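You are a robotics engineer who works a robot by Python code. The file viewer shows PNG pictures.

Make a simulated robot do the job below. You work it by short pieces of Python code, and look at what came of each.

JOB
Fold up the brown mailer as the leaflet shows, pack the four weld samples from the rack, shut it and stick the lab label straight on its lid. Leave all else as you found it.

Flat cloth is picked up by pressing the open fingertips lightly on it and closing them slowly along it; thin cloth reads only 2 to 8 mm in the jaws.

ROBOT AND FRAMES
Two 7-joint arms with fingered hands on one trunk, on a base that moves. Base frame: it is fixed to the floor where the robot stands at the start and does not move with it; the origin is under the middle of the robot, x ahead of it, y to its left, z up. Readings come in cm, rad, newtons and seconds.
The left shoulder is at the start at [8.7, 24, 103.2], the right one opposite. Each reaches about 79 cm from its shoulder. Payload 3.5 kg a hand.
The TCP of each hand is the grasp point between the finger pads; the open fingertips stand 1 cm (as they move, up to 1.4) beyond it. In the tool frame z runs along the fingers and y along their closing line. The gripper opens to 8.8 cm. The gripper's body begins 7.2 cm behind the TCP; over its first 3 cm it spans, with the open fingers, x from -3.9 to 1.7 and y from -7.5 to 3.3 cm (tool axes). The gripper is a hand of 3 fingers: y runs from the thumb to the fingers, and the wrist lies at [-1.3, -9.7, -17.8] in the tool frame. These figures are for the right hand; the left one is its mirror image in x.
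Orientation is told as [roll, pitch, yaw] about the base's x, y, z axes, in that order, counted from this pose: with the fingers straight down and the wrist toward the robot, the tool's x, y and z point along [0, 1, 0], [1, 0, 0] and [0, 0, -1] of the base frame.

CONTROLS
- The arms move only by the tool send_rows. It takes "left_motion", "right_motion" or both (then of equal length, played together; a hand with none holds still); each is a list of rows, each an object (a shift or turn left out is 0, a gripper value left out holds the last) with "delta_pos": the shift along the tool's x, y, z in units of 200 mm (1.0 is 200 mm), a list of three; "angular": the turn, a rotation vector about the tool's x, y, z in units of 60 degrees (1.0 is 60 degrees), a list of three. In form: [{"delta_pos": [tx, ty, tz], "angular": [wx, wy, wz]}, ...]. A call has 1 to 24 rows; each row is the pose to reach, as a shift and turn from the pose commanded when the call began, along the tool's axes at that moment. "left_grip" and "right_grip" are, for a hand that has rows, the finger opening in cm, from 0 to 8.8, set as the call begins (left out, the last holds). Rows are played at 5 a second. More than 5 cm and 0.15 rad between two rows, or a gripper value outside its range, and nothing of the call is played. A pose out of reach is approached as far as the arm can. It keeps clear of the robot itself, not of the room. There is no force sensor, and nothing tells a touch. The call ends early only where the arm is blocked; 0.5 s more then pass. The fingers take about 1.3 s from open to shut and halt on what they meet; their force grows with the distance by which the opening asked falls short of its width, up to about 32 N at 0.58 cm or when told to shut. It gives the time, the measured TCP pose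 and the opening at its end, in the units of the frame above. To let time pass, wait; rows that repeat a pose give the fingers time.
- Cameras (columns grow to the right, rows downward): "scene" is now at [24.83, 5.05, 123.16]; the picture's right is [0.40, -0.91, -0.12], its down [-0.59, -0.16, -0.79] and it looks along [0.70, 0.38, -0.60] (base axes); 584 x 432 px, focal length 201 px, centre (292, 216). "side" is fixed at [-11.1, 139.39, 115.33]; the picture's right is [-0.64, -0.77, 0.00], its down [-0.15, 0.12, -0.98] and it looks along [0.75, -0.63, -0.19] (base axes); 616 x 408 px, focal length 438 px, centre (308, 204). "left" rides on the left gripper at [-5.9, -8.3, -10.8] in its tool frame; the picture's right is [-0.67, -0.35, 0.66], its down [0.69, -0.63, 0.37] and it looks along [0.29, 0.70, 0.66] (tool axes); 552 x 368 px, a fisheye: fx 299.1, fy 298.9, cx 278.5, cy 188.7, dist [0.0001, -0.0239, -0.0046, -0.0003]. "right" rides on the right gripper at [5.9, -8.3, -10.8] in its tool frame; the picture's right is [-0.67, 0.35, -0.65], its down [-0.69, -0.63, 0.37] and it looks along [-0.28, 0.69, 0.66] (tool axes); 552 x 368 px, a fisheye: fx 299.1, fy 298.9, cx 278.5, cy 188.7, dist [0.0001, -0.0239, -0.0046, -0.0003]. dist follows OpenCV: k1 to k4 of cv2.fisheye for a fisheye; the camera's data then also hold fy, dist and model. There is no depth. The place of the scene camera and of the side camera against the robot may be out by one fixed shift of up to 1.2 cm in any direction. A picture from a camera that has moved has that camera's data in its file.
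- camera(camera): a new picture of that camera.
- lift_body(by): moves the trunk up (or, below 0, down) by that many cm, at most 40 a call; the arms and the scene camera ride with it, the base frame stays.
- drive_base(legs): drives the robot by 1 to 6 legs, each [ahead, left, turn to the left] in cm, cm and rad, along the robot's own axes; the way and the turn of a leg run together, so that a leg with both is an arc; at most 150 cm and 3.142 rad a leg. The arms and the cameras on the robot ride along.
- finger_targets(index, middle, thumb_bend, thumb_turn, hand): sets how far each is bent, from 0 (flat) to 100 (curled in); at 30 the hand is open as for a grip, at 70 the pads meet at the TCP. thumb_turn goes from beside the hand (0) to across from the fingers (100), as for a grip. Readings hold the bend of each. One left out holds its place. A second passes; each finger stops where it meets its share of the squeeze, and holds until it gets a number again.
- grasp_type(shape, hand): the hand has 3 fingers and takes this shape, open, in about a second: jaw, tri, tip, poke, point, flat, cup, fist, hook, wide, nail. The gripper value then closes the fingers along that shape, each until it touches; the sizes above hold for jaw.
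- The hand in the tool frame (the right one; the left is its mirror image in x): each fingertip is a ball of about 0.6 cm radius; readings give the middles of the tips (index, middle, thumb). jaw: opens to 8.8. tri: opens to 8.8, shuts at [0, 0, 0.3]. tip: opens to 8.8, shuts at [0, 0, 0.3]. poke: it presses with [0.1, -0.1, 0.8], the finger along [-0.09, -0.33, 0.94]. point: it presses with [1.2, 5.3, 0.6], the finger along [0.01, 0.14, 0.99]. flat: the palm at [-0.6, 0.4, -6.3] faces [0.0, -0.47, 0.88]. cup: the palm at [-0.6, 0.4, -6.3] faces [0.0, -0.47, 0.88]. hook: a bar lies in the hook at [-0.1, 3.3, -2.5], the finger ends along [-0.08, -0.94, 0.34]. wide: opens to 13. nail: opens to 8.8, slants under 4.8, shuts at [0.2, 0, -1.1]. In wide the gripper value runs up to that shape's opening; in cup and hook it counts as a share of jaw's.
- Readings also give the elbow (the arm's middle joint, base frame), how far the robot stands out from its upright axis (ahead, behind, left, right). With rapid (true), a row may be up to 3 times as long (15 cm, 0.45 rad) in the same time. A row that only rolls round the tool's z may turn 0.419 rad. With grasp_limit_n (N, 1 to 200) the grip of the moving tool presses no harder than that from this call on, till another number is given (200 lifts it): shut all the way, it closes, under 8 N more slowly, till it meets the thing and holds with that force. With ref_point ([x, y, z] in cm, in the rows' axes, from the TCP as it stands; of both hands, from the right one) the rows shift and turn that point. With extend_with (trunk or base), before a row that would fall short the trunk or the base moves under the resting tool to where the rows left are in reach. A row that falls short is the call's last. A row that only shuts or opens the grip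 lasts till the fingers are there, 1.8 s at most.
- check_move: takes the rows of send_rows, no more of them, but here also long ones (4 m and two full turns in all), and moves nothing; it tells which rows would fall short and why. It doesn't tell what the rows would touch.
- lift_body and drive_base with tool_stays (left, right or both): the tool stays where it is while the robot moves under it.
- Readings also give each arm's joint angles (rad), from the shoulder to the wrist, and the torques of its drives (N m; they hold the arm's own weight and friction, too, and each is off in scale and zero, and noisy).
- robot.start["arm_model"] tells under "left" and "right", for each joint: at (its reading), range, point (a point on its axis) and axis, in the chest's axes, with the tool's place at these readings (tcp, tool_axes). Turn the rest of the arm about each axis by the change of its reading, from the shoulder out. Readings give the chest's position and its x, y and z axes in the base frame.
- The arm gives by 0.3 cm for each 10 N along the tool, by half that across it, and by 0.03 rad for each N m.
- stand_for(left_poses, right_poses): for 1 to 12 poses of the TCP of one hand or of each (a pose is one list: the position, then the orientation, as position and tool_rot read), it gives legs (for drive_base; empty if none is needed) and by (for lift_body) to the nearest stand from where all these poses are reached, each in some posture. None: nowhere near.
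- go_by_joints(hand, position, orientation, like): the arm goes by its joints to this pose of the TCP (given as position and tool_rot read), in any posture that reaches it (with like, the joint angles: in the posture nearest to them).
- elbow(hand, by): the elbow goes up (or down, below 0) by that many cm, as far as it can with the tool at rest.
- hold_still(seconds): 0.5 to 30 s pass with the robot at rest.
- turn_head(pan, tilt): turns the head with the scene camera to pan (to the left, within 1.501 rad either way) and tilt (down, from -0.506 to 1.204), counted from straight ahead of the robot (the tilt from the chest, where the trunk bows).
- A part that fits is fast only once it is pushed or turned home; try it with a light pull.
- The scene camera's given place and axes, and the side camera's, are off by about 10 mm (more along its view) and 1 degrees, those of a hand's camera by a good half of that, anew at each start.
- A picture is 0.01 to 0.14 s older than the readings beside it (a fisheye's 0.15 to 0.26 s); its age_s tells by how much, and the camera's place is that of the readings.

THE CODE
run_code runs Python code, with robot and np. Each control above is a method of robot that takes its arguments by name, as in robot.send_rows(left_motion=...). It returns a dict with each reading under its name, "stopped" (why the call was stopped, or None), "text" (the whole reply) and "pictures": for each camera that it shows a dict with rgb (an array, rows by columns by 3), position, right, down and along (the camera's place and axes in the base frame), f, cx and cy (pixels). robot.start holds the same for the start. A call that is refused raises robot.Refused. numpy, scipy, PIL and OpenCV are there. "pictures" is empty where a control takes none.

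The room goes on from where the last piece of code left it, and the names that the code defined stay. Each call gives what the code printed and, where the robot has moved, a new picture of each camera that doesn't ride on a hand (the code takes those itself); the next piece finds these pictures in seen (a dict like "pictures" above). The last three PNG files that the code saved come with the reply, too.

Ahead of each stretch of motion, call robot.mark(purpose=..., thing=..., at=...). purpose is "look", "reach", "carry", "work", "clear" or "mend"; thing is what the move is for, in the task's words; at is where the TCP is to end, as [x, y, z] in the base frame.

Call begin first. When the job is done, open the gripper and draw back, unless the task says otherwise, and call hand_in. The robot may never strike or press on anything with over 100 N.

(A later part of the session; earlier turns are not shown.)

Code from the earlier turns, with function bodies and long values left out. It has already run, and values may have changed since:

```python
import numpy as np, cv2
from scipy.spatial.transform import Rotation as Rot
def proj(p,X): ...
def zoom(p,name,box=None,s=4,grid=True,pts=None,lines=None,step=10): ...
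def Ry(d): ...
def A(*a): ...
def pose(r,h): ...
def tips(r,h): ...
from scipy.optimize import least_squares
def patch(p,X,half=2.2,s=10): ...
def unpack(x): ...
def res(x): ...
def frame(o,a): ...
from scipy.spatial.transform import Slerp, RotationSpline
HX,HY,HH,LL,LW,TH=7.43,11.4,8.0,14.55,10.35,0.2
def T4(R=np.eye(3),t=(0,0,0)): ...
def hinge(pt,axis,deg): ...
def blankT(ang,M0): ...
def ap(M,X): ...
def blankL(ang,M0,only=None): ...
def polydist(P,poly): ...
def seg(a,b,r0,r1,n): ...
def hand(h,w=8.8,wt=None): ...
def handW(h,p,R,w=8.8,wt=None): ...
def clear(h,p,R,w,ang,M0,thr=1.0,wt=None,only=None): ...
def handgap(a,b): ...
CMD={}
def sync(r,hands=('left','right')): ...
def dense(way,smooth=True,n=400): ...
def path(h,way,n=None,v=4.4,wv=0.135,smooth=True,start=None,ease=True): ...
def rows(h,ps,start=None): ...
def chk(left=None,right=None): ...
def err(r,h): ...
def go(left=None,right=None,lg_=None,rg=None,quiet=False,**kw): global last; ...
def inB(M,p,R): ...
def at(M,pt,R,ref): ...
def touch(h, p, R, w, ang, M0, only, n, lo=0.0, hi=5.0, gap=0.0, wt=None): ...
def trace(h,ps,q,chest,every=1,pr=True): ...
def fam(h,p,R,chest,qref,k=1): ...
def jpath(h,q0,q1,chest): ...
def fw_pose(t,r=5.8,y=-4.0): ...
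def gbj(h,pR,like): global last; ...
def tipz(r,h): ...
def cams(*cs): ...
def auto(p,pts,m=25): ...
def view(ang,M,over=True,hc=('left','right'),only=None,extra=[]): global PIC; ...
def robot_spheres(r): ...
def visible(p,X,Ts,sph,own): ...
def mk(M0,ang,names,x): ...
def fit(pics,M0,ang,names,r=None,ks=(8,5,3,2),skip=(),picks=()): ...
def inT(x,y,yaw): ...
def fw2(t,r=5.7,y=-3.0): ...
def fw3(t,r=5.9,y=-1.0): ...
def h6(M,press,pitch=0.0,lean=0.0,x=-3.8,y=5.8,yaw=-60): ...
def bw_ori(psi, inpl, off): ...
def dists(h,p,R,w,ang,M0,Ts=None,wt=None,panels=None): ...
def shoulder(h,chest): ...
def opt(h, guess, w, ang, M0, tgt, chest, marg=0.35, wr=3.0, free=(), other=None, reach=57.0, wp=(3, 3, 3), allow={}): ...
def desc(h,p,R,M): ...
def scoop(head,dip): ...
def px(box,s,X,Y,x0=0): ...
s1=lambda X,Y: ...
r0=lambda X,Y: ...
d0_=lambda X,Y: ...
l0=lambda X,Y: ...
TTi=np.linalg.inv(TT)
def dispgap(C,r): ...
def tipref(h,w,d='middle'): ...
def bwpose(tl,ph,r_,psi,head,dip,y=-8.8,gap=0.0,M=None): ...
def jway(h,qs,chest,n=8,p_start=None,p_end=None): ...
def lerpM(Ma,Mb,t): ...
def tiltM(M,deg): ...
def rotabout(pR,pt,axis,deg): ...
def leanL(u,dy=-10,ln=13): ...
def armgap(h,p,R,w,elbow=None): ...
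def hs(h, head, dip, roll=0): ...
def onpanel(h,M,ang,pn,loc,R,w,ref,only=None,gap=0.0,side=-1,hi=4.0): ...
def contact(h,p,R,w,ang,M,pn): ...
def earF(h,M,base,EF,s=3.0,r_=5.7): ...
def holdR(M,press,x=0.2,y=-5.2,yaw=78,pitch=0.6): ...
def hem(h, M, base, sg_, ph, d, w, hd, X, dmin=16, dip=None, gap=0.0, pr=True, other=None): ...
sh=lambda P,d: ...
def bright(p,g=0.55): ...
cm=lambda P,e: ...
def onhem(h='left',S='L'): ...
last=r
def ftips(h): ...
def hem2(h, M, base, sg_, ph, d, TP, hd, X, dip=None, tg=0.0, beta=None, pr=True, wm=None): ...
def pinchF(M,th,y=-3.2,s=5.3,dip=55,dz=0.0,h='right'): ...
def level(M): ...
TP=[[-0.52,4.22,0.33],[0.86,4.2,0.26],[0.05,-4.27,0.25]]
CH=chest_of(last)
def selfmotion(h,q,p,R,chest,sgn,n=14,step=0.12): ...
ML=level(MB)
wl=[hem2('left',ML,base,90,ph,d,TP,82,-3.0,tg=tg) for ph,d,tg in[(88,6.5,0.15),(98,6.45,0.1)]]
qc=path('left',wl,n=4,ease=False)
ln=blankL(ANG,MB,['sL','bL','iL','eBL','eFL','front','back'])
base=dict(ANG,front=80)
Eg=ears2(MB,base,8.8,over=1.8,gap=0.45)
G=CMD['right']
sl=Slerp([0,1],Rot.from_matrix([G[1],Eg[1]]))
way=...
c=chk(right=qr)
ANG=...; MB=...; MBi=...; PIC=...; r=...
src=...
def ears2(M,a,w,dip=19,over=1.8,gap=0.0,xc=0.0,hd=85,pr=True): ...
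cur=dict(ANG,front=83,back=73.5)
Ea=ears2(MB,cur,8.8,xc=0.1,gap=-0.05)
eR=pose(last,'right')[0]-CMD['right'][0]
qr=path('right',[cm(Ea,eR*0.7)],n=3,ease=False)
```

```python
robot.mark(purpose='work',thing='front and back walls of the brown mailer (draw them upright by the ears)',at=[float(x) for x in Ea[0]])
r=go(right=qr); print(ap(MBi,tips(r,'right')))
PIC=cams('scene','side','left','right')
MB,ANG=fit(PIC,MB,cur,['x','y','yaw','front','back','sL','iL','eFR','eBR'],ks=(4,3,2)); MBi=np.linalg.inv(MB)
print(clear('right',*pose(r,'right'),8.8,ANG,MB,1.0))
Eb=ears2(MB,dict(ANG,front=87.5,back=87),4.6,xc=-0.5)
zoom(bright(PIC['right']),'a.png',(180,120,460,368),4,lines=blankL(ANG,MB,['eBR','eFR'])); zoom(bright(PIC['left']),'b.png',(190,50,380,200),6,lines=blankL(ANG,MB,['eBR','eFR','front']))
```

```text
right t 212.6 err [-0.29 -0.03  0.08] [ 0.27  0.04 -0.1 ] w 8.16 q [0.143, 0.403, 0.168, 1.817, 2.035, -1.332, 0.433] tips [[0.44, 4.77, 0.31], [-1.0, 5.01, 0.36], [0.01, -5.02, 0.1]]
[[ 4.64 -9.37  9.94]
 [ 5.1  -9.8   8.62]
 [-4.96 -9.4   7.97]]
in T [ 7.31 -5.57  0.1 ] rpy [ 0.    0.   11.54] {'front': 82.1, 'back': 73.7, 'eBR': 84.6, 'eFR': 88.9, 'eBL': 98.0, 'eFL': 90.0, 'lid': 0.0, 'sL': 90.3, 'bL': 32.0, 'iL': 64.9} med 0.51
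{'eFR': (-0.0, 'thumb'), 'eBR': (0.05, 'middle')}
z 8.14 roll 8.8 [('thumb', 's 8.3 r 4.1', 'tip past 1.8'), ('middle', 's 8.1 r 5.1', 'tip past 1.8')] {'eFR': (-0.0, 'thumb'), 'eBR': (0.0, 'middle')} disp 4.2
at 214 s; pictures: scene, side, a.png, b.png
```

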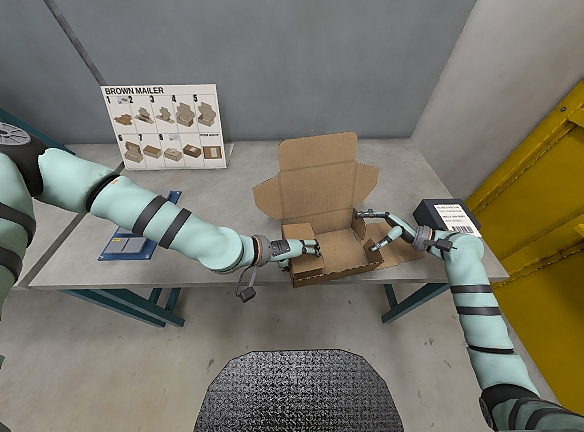

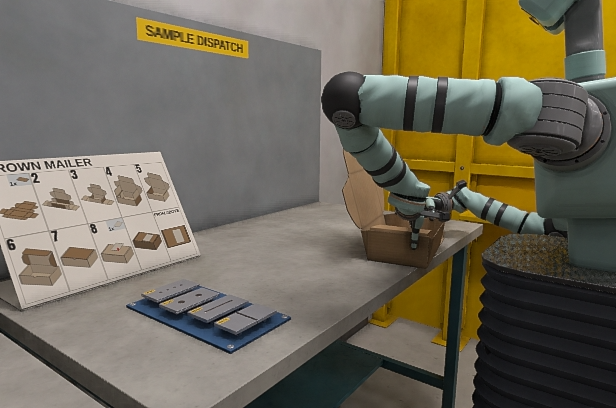

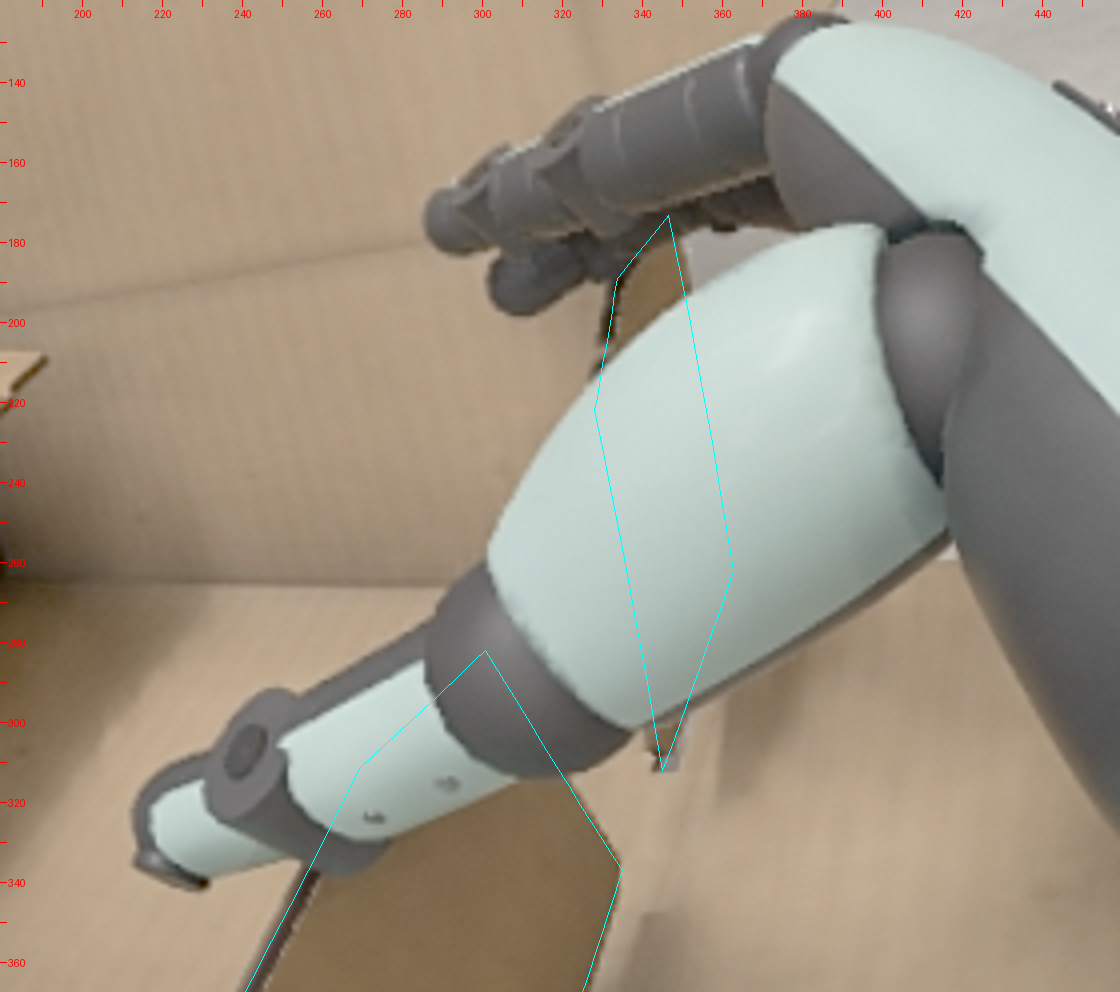

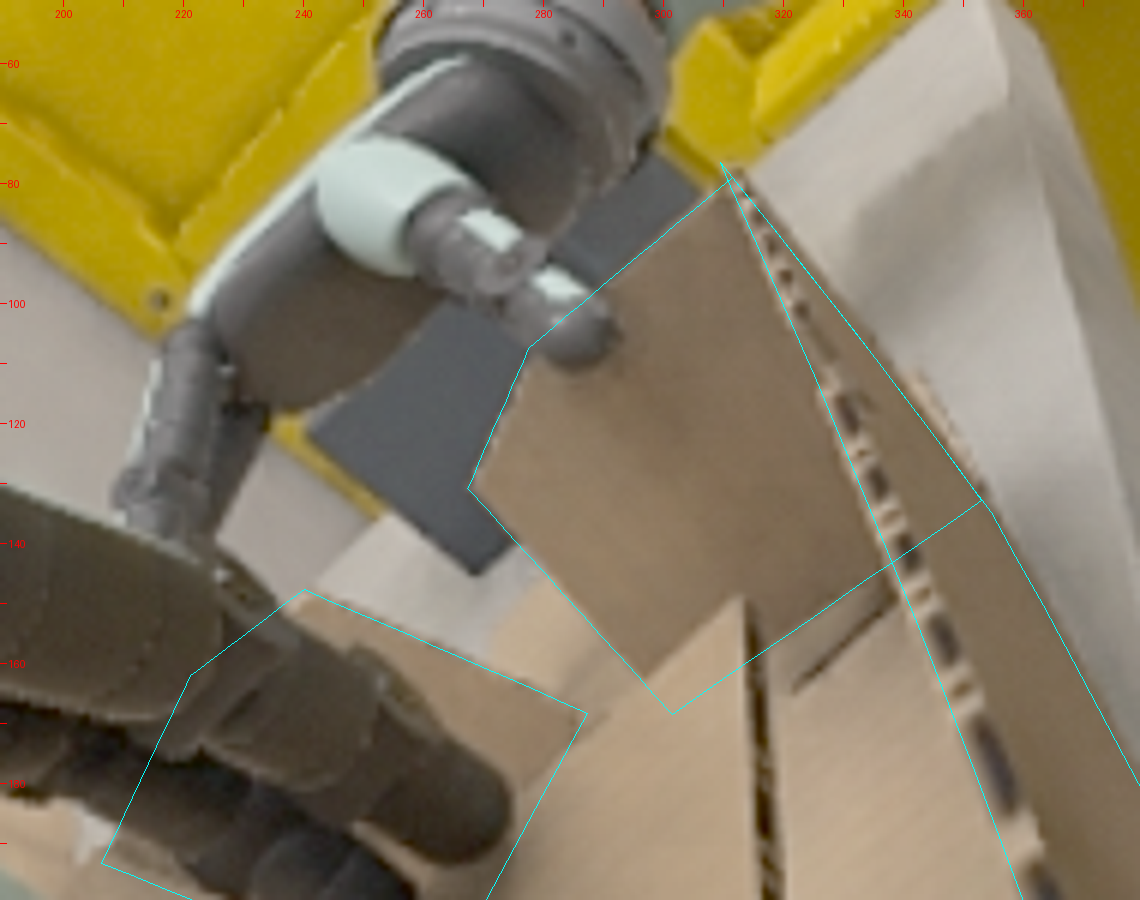

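```python
eR=pose(last,'right')[0]-CMD['right'][0]; Eb_=cm(Eb,eR+A(0,0,0.08)); Ec=CMD['right']
sl=Slerp([0,1],Rot.from_matrix([Ec[1],Eb_[1]])); d=Eb_[0]-Ec[0]
qr=[(Ec[0]+d*A(u,u,v),sl(u).as_matrix()) for u,v in((.15,.6),(.35,.8),(.55,.95),(.75,1),(.9,1),(1,1))]
r=go(right=qr,rg=4.6,grasp_limit_n=5); print(r['right_bend'],ap(MBi,tips(r,'right')))
PIC=cams('scene','side','left','right'); print(ftips('right').tolist())
MB,ANG=fit(PIC,MB,dict(ANG,front=85,back=82),['x','y','yaw','front','back','lid','sL','iL','eFR','eBR'],ks=(10,8,6,4,3,2)); MBi=np.linalg.inv(MB)
view(ANG,MB)
```

```text
right t 217.5 err [-0.1  -0.01 -0.06] [-0.05 -0.26  0.15] w 4.14 q [0.129, 0.408, 0.161, 1.819, 2.03, -1.332, 0.44] tips [[0.47, 2.63, 0.35], [-0.91, 2.95, 0.35], [0.23, -2.48, 0.14]]
[51.0, 49.0, 52.0, 99.0] [[ 2.22 -9.34  8.73]
 [ 2.72 -9.81  7.49]
 [-2.81 -9.45  7.82]]
[[0.58, 2.49, 0.4], [-0.86, 2.73, 0.36], [0.1, -2.95, 0.3]]
in T [ 7.34 -5.56  0.1 ] rpy [ 0.    0.   11.27] {'front': 88.0, 'back': 73.7, 'eBR': 75.7, 'eFR': 80.1, 'eBL': 98.0, 'eFL': 90.0, 'lid': 0.1, 'sL': 91.0, 'bL': 32.0, 'iL': 64.4} med 0.44
at 218 s; pictures: scene, side, a.png, b.png, c.png
```

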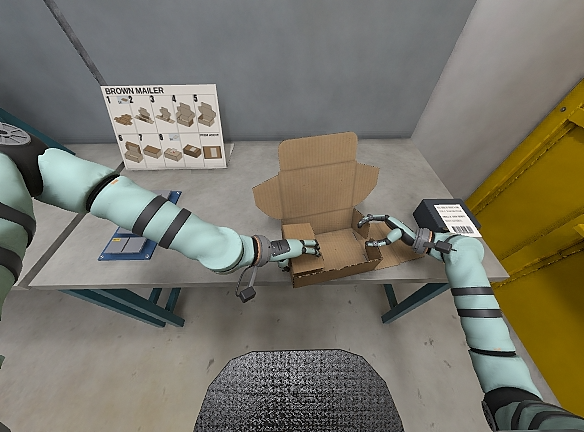

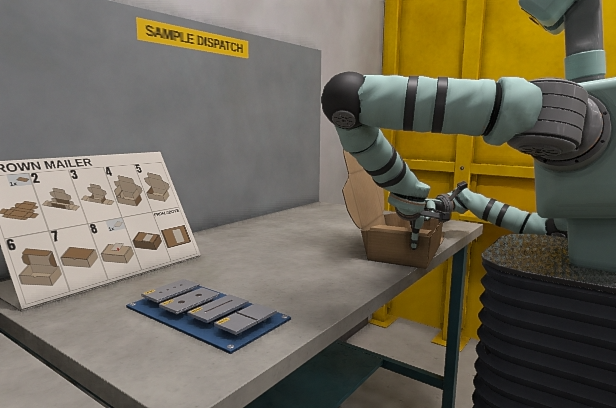

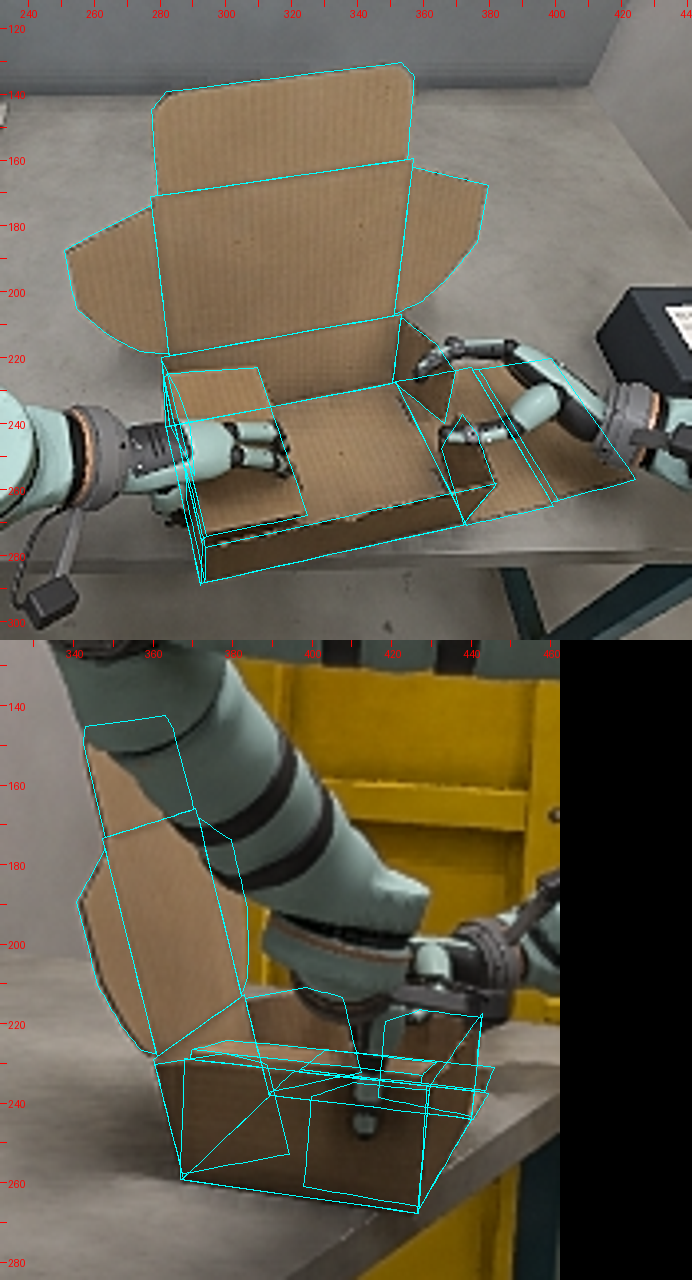

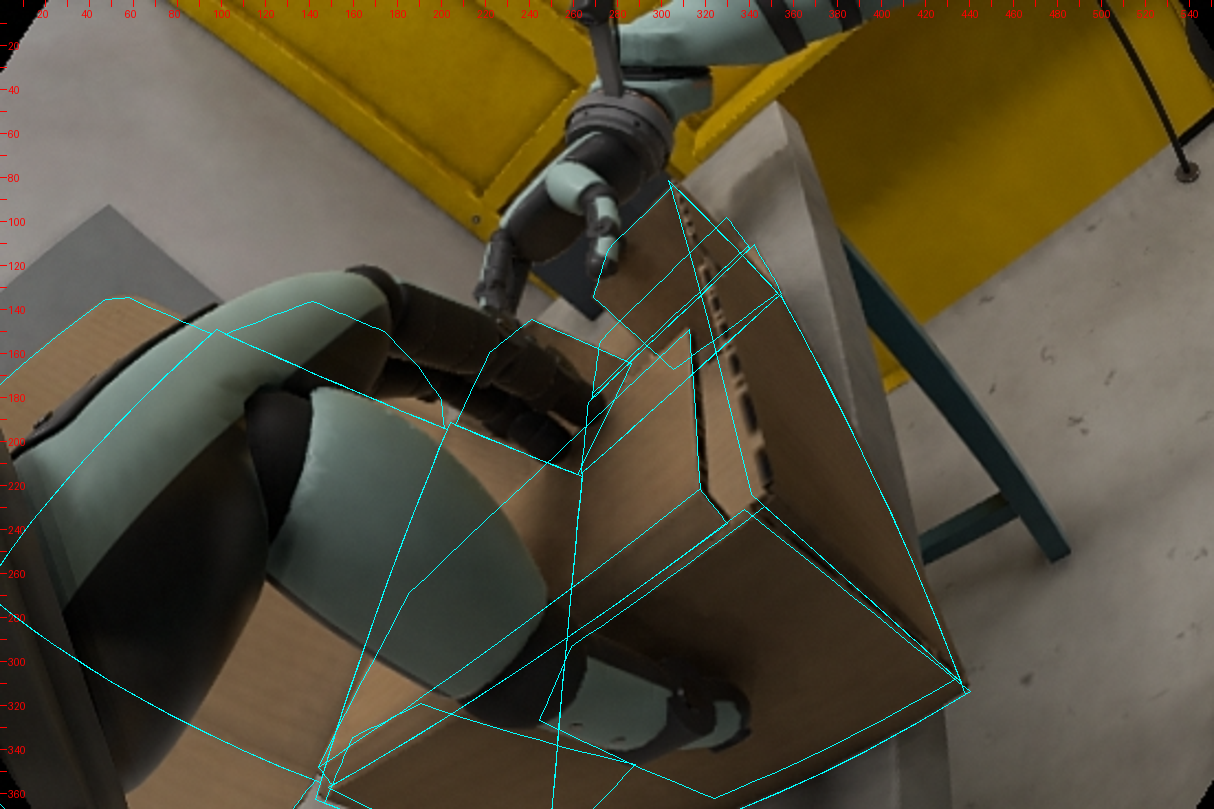

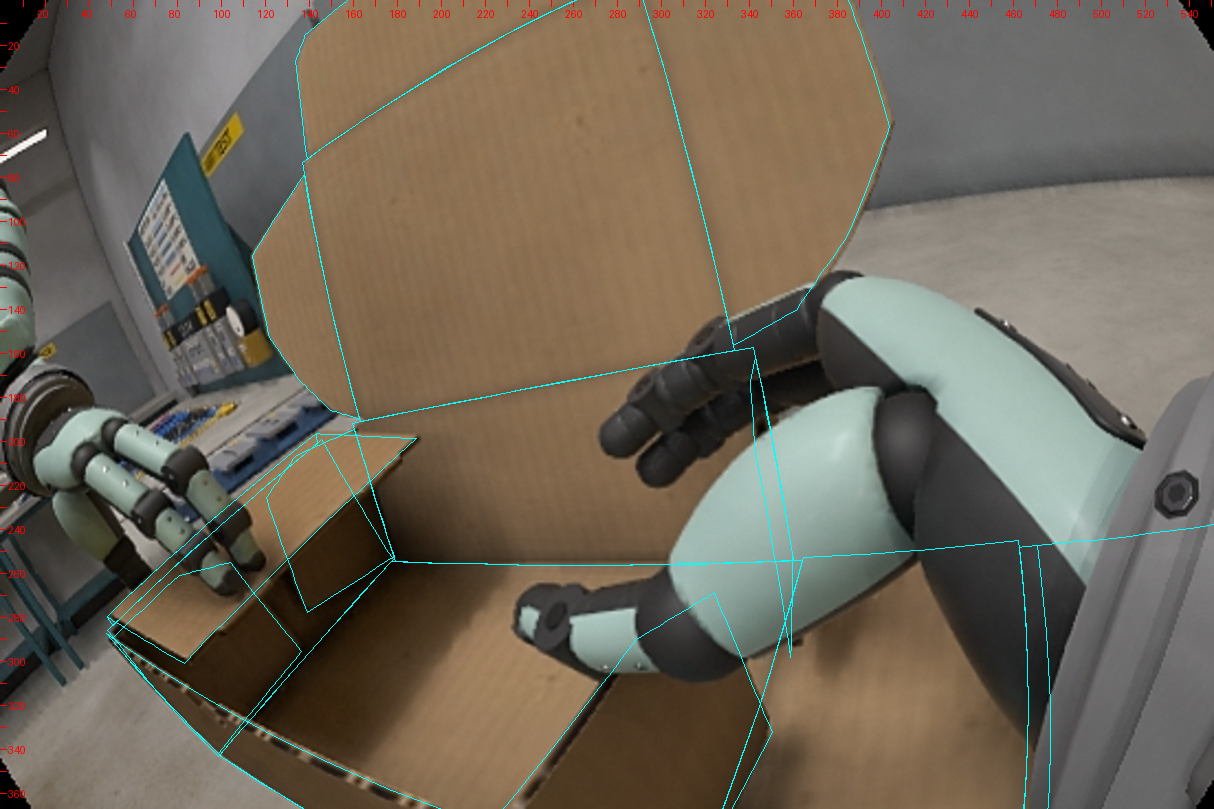

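```python
ML=MB; cur=dict(ANG,front=83)
def pinchE(M,th,eps=90,s=4.8,r_=5.5,dip=80,tilt0=81):
    a={'back':th,'eBR':eps}; pt=ap(blankT(a,np.eye(4))['eBR'],[HX+s,-11.05-r_,0])
    return at(M,pt,Ry(tilt0-th)@hs('right',90,dip,90),A(0,0,0.3))
K0=pinchE(ML,73.7,83); K1=pinchE(ML,87.5,89)
print(ap(MBi,K0[0]),clear('right',*K0,4.6,cur,ML,2.5)); print(ap(MBi,K1[0]),clear('right',*K1,0.2,dict(cur,back=87.5,eBR=89),ML,2.5))
G=CMD['right']; sl=Slerp([0,1],Rot.from_matrix([G[1],K0[1]]))
way=[(G[0]+A(0,0,1.8),sl(0.1).as_matrix()),(ap(ML,A(1.5,-11,11.6)),sl(0.45).as_matrix()),(ap(ML,A(3.3,-11.8,10.8)),sl(0.85).as_matrix()),(K0[0]-K0[1][:,2]*2.0,sl(0.98).as_matrix()),K0]
qr=path('right',way,v=3.0,wv=0.147)
for i,(p,R) in enumerate(qr): print(ap(MBi,p).round(1),clear('right',p,R,4.6,cur,MB,0.9),'disp %.1f'%armgap('right',p,R,4.6))
qk=path('right',[pinchE(ML,80,86),K1],n=4,ease=False,start=K0)
qs=trace('right',qr+qk,np.array(last['right_joint angles']),CH,every=4); c=chk(right=qr+qk)
```

```text
[  3.58 -11.77   6.43] {'eBR': (1.46, 'thumb'), 'dR': (2.05, 'ring')}
[  2.11 -11.2    5.33] {'eFR': (2.35, 'thumb'), 'eBR': (-0.01, 'middle'), 'dR': (1.92, 'ring')}
[-0.2 -9.8  8.9] {'eFR': (0.56, 'thumb'), 'eBR': (0.65, 'middle')} disp 3.7
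[-0.2 -9.8 10. ] {} disp 3.7
[  0.  -10.   10.7] {} disp 3.9
[  0.4 -10.3  11.1] {} disp 4.6
[  1.  -10.7  11.5] {} disp 5.2
[  1.4 -11.   11.6] {} disp 5.6
[  1.9 -11.2  11.6] {} disp 6.2
[  2.2 -11.3  11.5] {} disp 6.7
[  2.6 -11.5  11.3] {} disp 7.3
[  2.9 -11.6  11.1] {} disp 7.9
[  3.3 -11.8  10.8] {} disp 8.6
[  3.6 -12.   10.1] {} disp 9.0
[  3.8 -12.    7.8] {} disp 8.6
[  3.6 -11.8   6.4] {} disp 8.2
    0 e 0.0 0.00 [ 0.17  0.42  0.16  1.8   2.06 -1.38  0.43] m 0.72 elb [-26. -33.   7.] wr [  3. -34.  12.]
    4 e 0.0 0.00 [ 0.43  0.56  0.1   1.61  2.31 -1.75  0.2 ] m 0.55 elb [-18. -35.  10.] wr [ 10. -35.  18.]
    8 e 0.0 0.00 [ 0.67  0.68 -0.11  1.42  2.47 -2.   -0.1 ] m 0.39 elb [-11. -36.  16.] wr [ 16. -33.  22.]
    12 e 0.0 0.00 [ 0.83  0.75 -0.39  1.34  2.44 -2.05 -0.51] m 0.42 elb [ -8. -37.  19.] wr [ 19. -29.  23.]
    16 e 0.0 0.00 [ 0.68  0.79 -0.36  1.54  2.27 -1.82 -0.71] m 0.59 elb [-12. -39.  17.] wr [ 15. -28.  22.]
    17 e 0.0 0.00 [ 0.64  0.79 -0.34  1.6   2.22 -1.77 -0.77] m 0.64 elb [-13. -39.  17.] wr [ 14. -29.  21.]
every row is in reach
right fingertips at the last pose, as now bent (base frame): [[63.2, 36.3, 85.6], [64.4, 37.1, 85.8], [65.9, 31.7, 84.8]]
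at 218 s; pictures: scene, side
```

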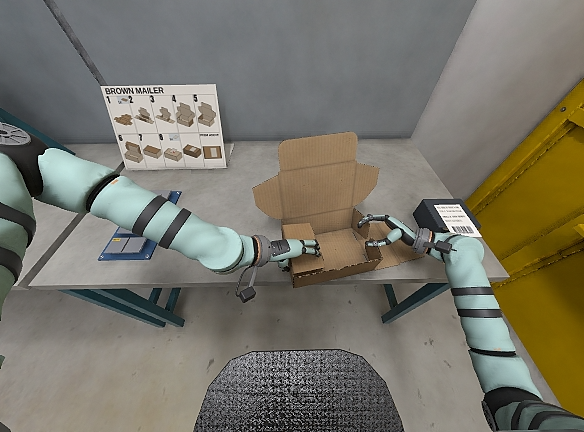

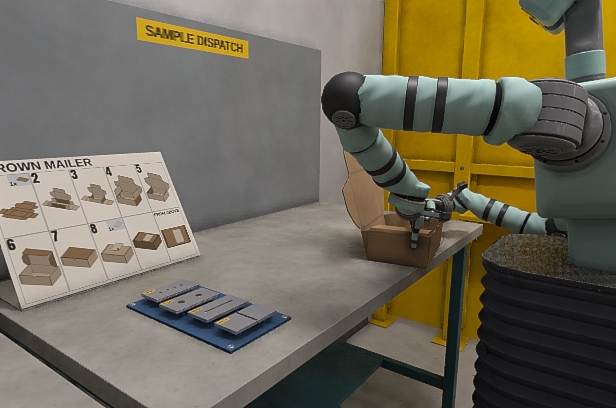

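```python
K0=pinchE(ML,73.7,87); K1=pinchE(ML,87.5,87); eR=A(-0.12,0.02,0.0)
way[-2:]=[(K0[0]-K0[1][:,2]*2.0+ML[:3,:3]@A(0,-0.4,0),sl(0.98).as_matrix()),cm(K0,eR)]
qr=path('right',way,v=3.0,wv=0.147); print([clear('right',p,R,4.6,cur,MB,1.2) for p,R in qr[-3:]])
robot.mark(purpose='mend',thing='back right ear of the brown mailer (to draw the back wall upright)',at=[float(x) for x in qr[-1][0]])
r=go(right=qr)
r=go(right=[CMD['right']],rg=0.0,grasp_limit_n=200); print(r['right_bend'])
PIC=cams('scene','side','left','right'); print(ftips('right').tolist())
MB,ANG=fit(PIC,MB,dict(cur,eBR=87),['x','y','yaw','front','back','sL','iL','eFR','eBR'],ks=(6,4,3,2)); MBi=np.linalg.inv(MB); onhem()
view(ANG,MB)
```

```text
[{}, {}, {'eBR': (1.17, 'thumb')}]
right t 221.2 err [-0.2  -0.02 -0.11] [ 0.1  -0.1   0.17] w 4.49 q [0.75, 0.588, -0.171, 1.388, 2.365, -2.29, -0.358] tips [[0.46, 2.84, 0.26], [-0.91, 2.95, 0.35], [-0.02, -2.79, 0.23]]
right t 223.5 err [-0.18 -0.03 -0.12] [ 0.1  -0.1   0.17] w 0.03 q [0.75, 0.588, -0.171, 1.388, 2.365, -2.29, -0.358] tips [[0.41, 0.13, 0.29], [-0.9, 0.3, 0.24], [-0.02, -0.8, 0.15]]
[71.0, 71.0, 68.0, 100.0]
[[0.66, 0.21, 0.32], [-0.74, 0.34, 0.36], [0.17, -0.66, 0.2]]
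in T [ 7.38 -5.56  0.1 ] rpy [ 0.    0.   11.58] {'front': 81.3, 'back': 74.1, 'eBR': 83.5, 'eFR': 80.9, 'eBL': 98.0, 'eFL': 90.0, 'lid': 0.1, 'sL': 90.0, 'bL': 32.0, 'iL': 64.9} med 0.57
tips on inner [[-3.7, 6.85, -0.71], [-2.22, 6.59, -0.56]] thumb on outer [-4.32  5.29 -0.68]
at 224 s; pictures: scene, side, a.png, b.png, c.png
```

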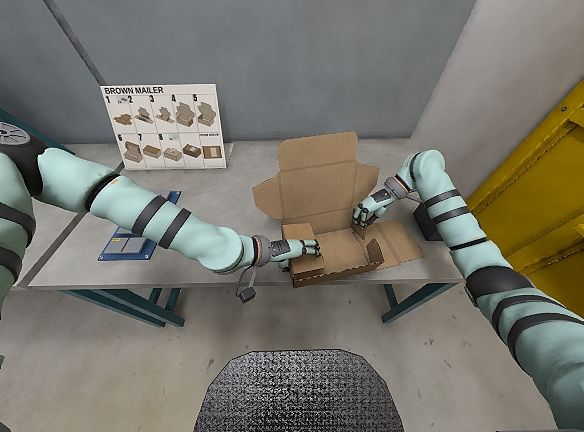

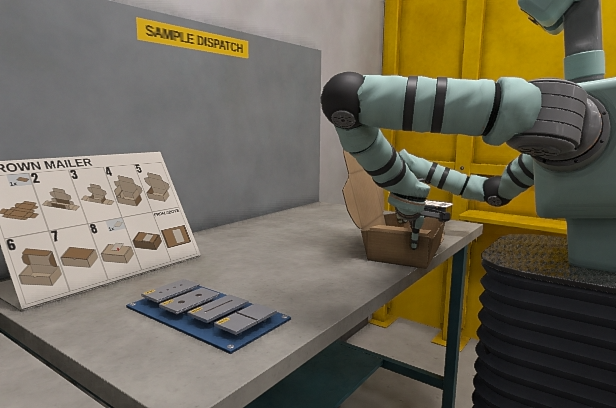

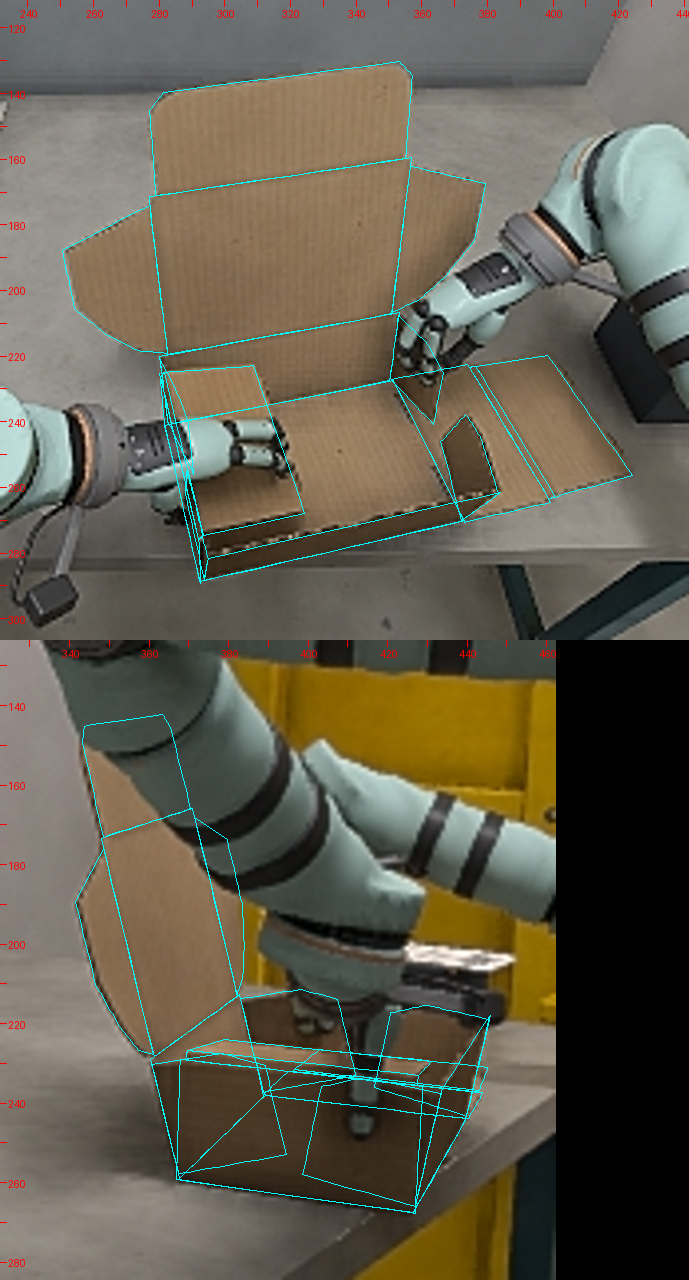

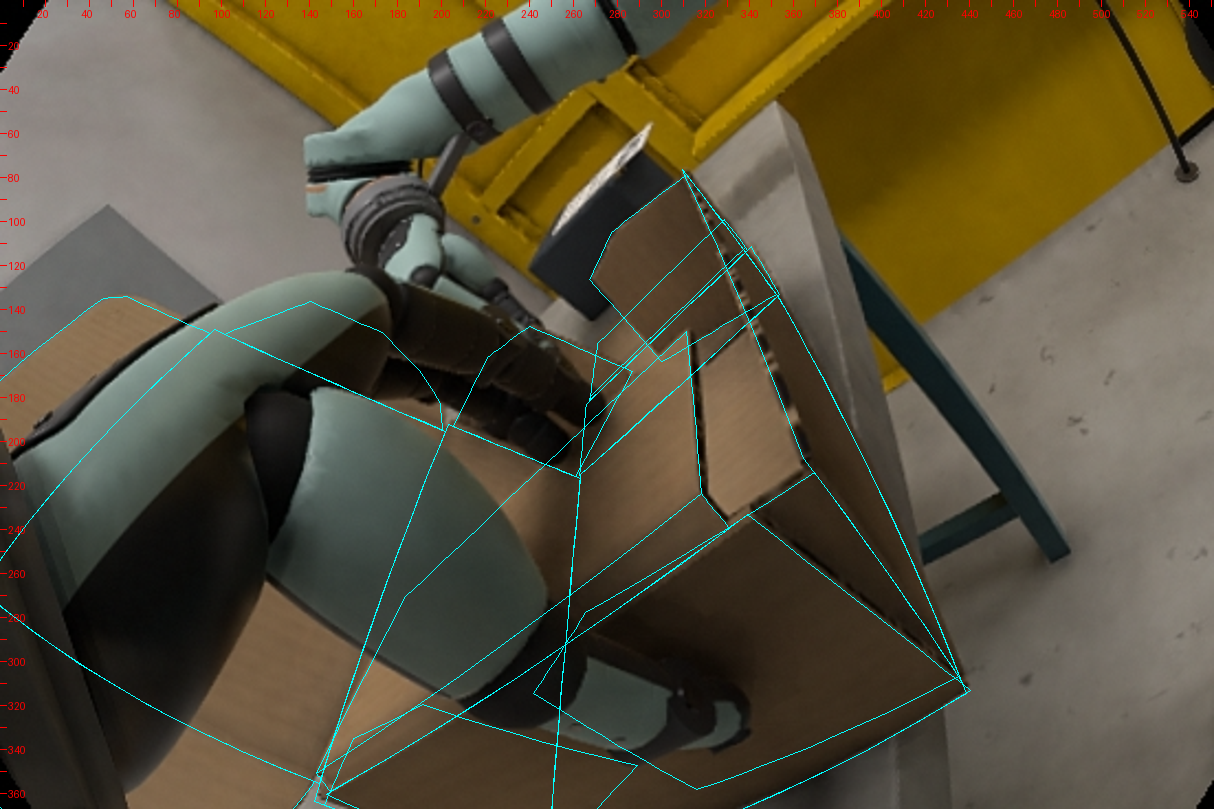

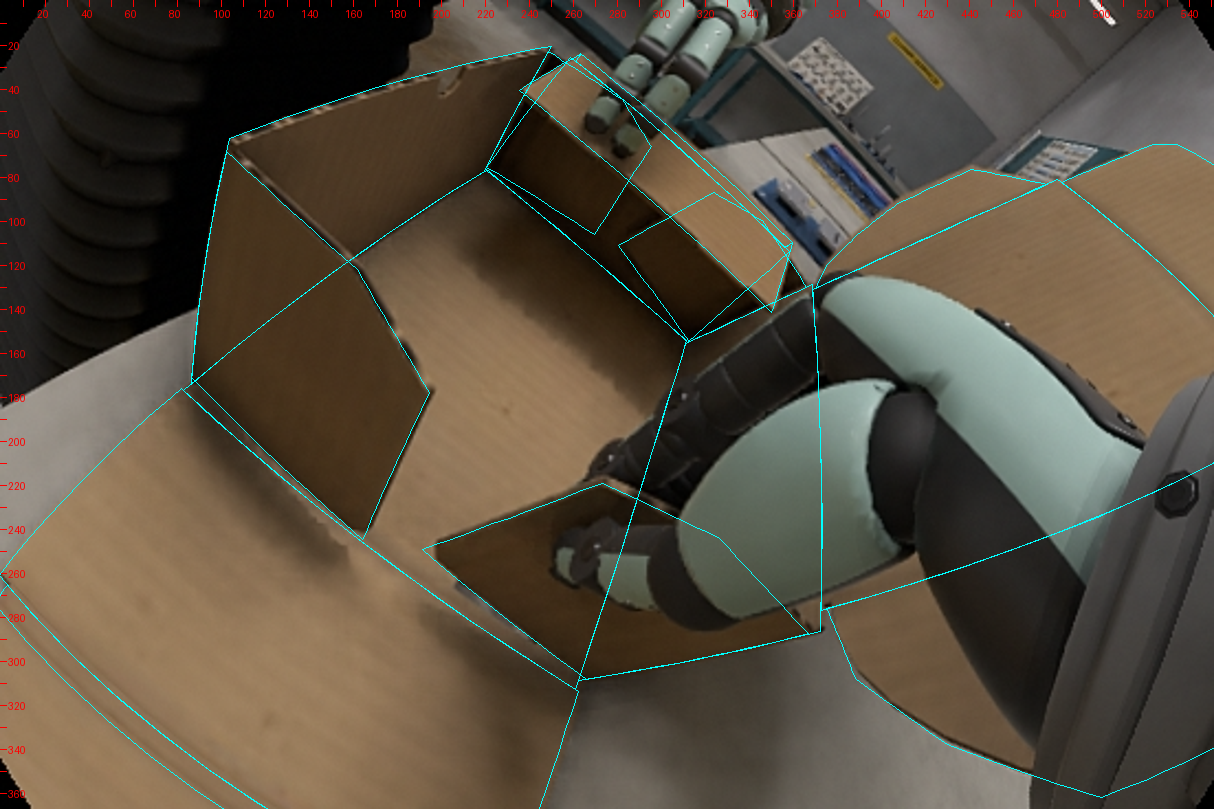

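```python
hp=ap(MB,A(HX,0,0)); K=CMD['right']
qk=[rotabout(K,hp,-MB[:3,1],a) for a in (2.5,6,10,13.5)]; qk=[(p-A(0,0,0.1),R) for p,R in qk]
robot.mark(purpose='work',thing='back wall of the brown mailer (draw it upright)',at=[float(x) for x in qk[-1][0]])
r=go(right=qk); print(err(r,'left'),r['left_bend'])
PIC=cams('scene','side','left','right')
MB,ANG=fit(PIC,MB,dict(ANG,back=86,eBL=92,bL=42,iL=55),['x','y','yaw','front','back','lid','sL','iL','eFR','eBR','eBL'],ks=(8,6,4,3,2)); MBi=np.linalg.inv(MB); onhem()
view(ANG,MB)
```

```text
right t 224.9 err [-0.25 -0.04 -0.08] [-0.24  0.    0.  ] w 0.03 q [0.576, 0.508, -0.005, 1.618, 2.192, -2.244, -0.511] tips [[0.41, 0.13, 0.29], [-1.03, 0.27, 0.31], [-0.02, -0.8, 0.15]]
(array([ 0.09, -0.02,  0.13]), array([-0.1 ,  0.25, -0.05])) [37.0, 38.0, 40.0, 98.0]
in T [ 7.32 -5.7   0.1 ] rpy [ 0.    0.   11.05] {'front': 80.7, 'back': 86.3, 'eBR': 85.5, 'eFR': 81.3, 'eBL': 88.2, 'eFL': 90.0, 'lid': -0.7, 'sL': 87.6, 'bL': 42.0, 'iL': 56.6} med 0.46
tips on inner [[-3.63, 6.99, -0.69], [-2.24, 6.71, -0.49]] thumb on outer [-4.32  5.31 -0.58]
at 225 s; pictures: scene, side, a.png, b.png, c.png
```

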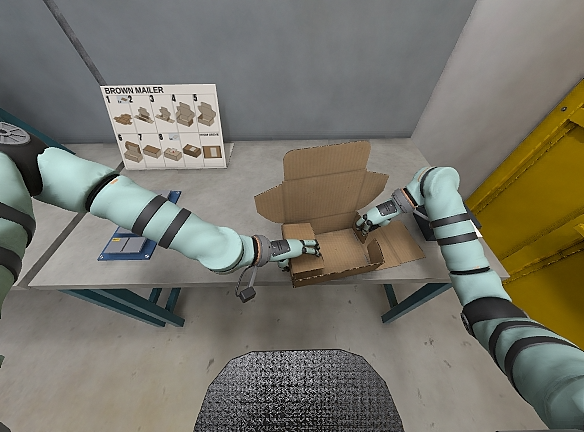

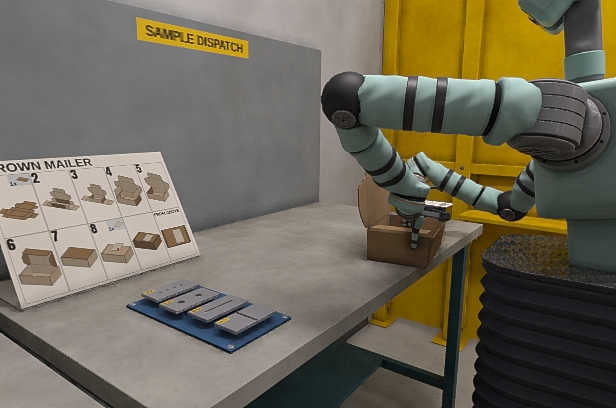

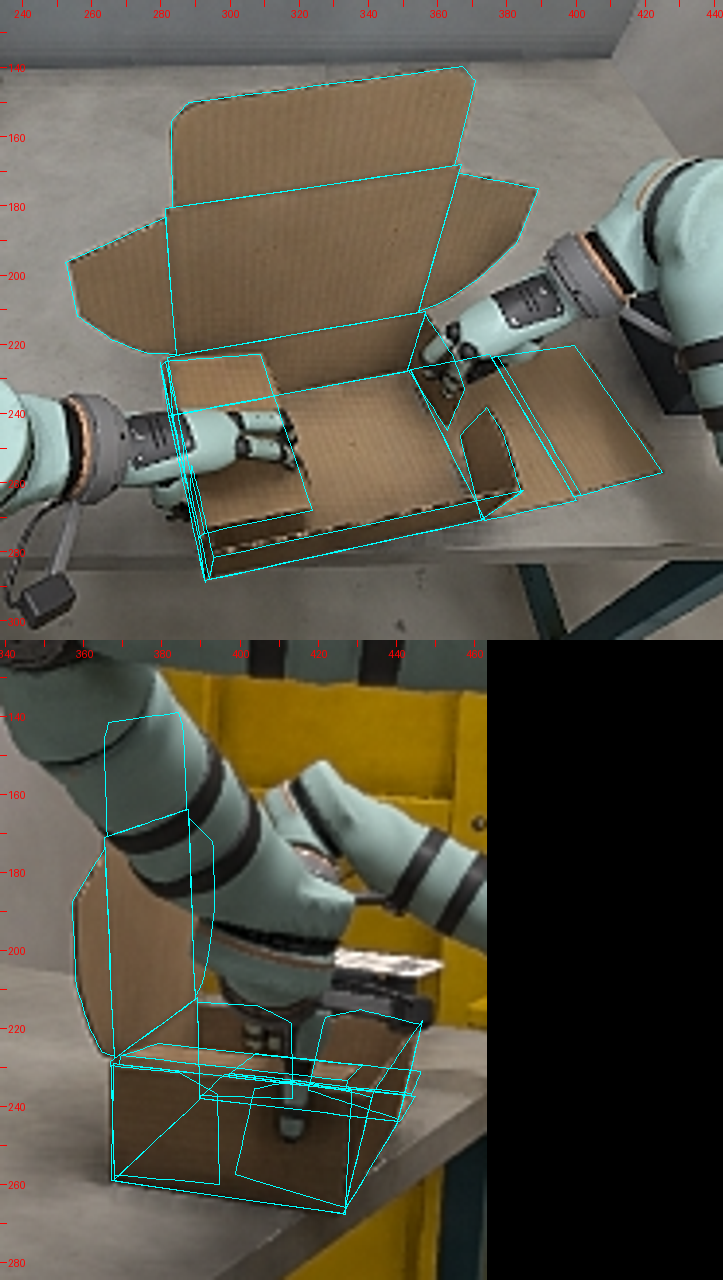

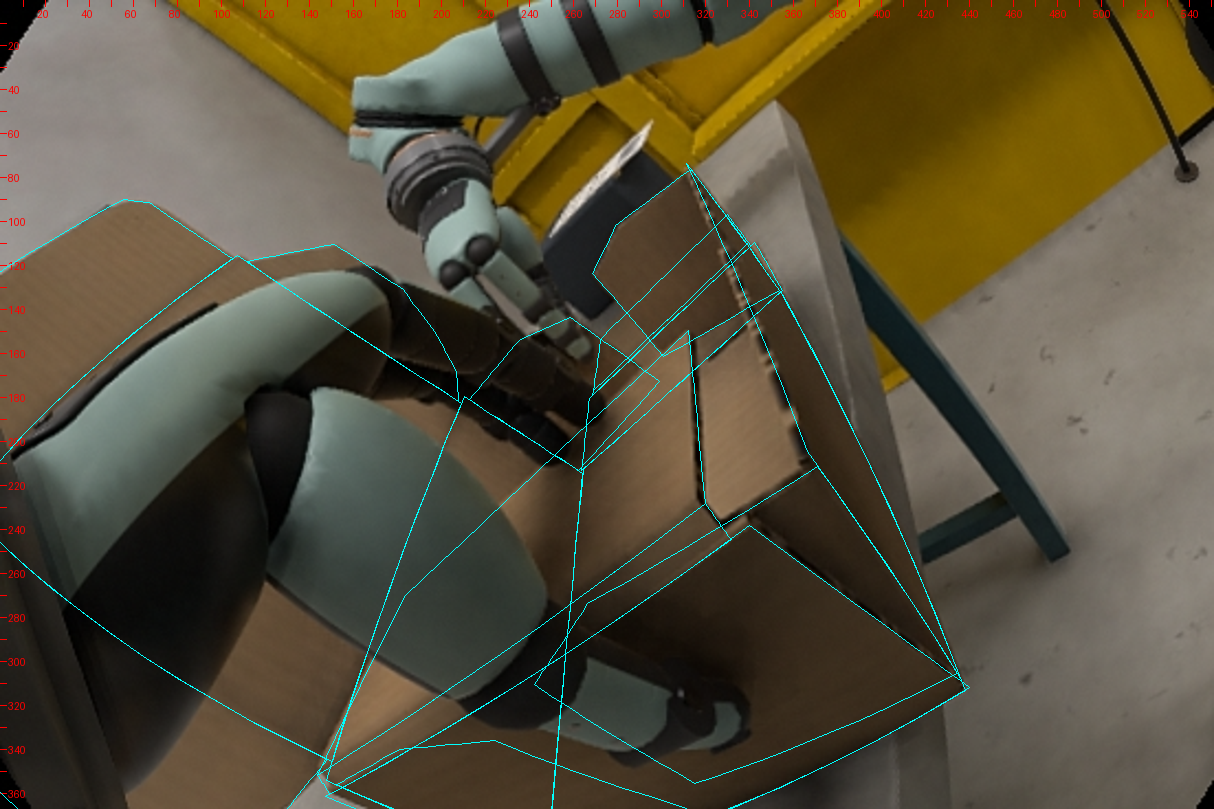

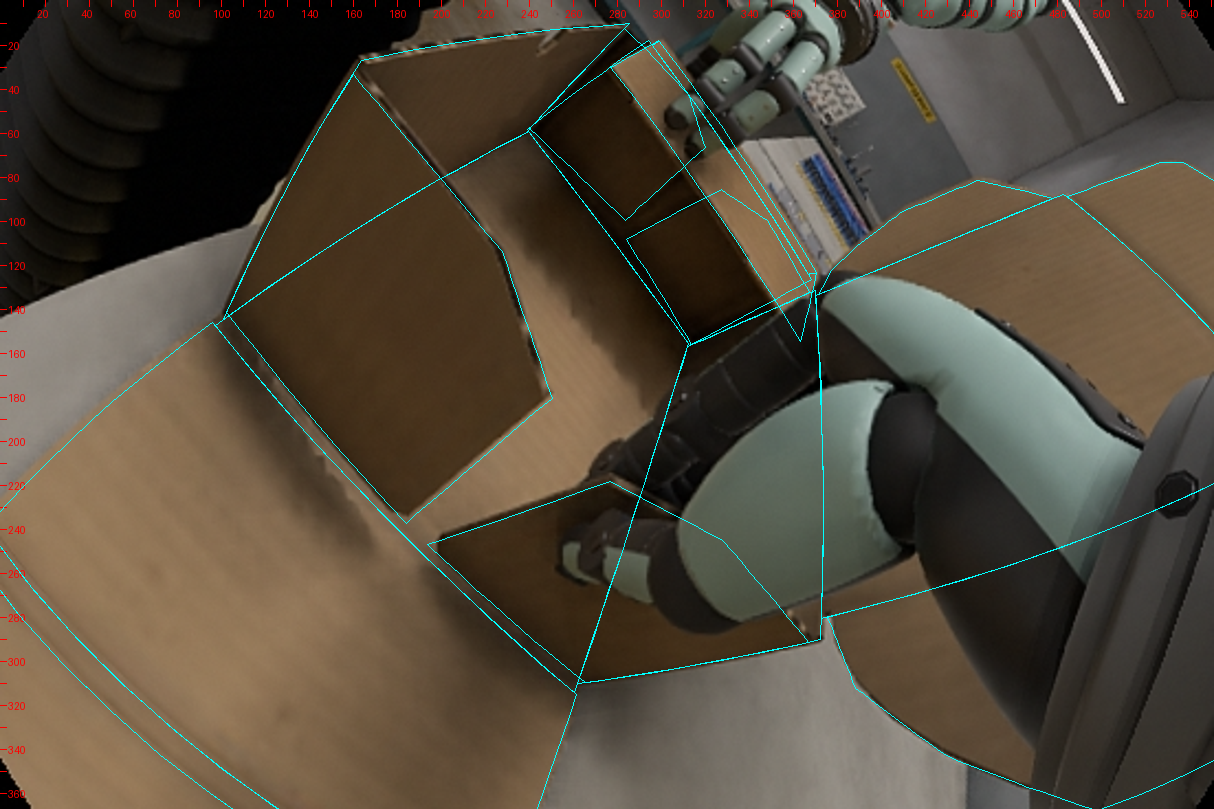

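```python
ML=level(MB); base=dict(ANG,eBL=89,eFL=89)
def TPw(h,w): return [tipref(h,w,'index'),tipref(h,w),tipref(h,w,'thumb')]
P0=hem2('left',ML,base,88,98.5,6.8,TP,82,-3.0); print(ap(MBi,CMD['left'][0]),ap(MBi,pose(last,'left')[0]))
S1=hem2('left',ML,base,89,124,6.0,TPw('left',5.5),84,-3.0)
S2=hem2('left',ML,base,89,151,5.4,TPw('left',3.3),86,-3.0)
S3=at(ML,A(-3.2,11.1,3.3),hs('left',-88,88,90),A(0,0,0.3)); print(clear('left',*S3,0.85,dict(base,sL=90,bL=90,iL=90),ML,1.0))
eL=A(0.07,0.05,0.1)
def lead(h,P,fr_):
    # rows toward P: (share of the sideways shift, share of the rest)
    p0,R0_=CMD[h]; sl=Slerp([0,1],Rot.from_matrix([R0_,P[1]])); d=ML[:3,:3].T@(P[0]-p0)
    return [(p0+ML[:3,:3]@(d*A(v,u,v)),sl(v).as_matrix()) for u,v in fr_]
q8=lead('left',cm(S1,eL),[(.7,.45),(1,.8),(1,1)]); c=chk(left=q8+path('left',[S2,S3],start=q8[-1]))
robot.mark(purpose='work',thing='left inner wall of the brown mailer',at=[float(x) for x in S3[0]])
r=go(left=q8,lg_=5.5,grasp_limit_n=9); print(r['left_bend'],err(r,'right'),ap(TTi,r['left_elbow']))
PIC=cams('scene','side','left','right'); print(ftips('left').tolist())
MB,ANG=fit(PIC,ML,dict(base,sL=88,bL=55,iL=68),['x','y','yaw','front','back','sL','iL'],ks=(8,6,4,3,2)); MBi=np.linalg.inv(MB); onhem()
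view(ANG,MB)
```

```text
(88, 98.5, 6.8) dip 71 thumb gap 0.00 at 5.7 tcp [-3.74  8.38  7.29] {'sL': (-0.03, 'thumb'), 'bL': (0.12, 'thumb'), 'iL': (0.02, 'middle')}
[-3.8   8.41  6.93] [-3.72  8.36  7.06]
(89, 124, 6.0) dip 85 thumb gap 0.00 at 5.2 tcp [-3.53  8.83  5.66] {'eFL': (0.32, 'thumb'), 'sL': (-0.05, 'thumb'), 'bL': (-0.04, 'thumb'), 'iL': (0.0, 'middle')}
(89, 151, 5.4) dip 88 thumb gap -0.05 at 3.8 tcp [-3.34  9.8   4.08] {'eFL': (0.26, 'thumb'), 'sL': (-0.08, 'thumb'), 'bL': (0.24, 'thumb'), 'iL': (0.01, 'middle')}
{'eFL': (0.36, 'middle'), 'sL': (0.12, 'thumb'), 'iL': (-0.04, 'middle')}
every row is in reach
left fingertips at the last pose, as now bent (base frame): [[52.4, 48.0, 83.7], [53.7, 48.6, 83.7], [49.1, 55.8, 83.5]]
left t 226.0 err [0.1  0.09 0.21] [0.06 0.04 0.15] w 5.21 q [2.072, 0.6, -2.269, 2.129, 2.824, 0.407, -1.112] tips [[-0.49, 3.2, 0.3], [0.85, 3.49, 0.31], [-0.02, -3.05, 0.25]]
[46.0, 44.0, 47.0, 99.0] (array([-0.2 , -0.07,  0.07]), array([-0.29,  0.1 ,  0.08])) [ 0.61 29.9  46.41]
[[-0.43, 3.11, 0.18], [0.95, 3.34, 0.2], [0.13, -2.98, 0.25]]
in T [ 7.47 -5.91  0.1 ] rpy [ 0.    0.   10.89] {'front': 79.9, 'back': 87.5, 'eBR': 85.5, 'eFR': 81.3, 'eBL': 89.0, 'eFL': 89.0, 'lid': -0.7, 'sL': 90.5, 'bL': 55.0, 'iL': 68.3} med 0.6
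tips on inner [[-3.75, 5.59, -0.59], [-2.39, 5.7, -0.68]] thumb on outer [-3.97  5.25 -0.71]
at 226 s; pictures: scene, side, a.png, b.png, c.png
```

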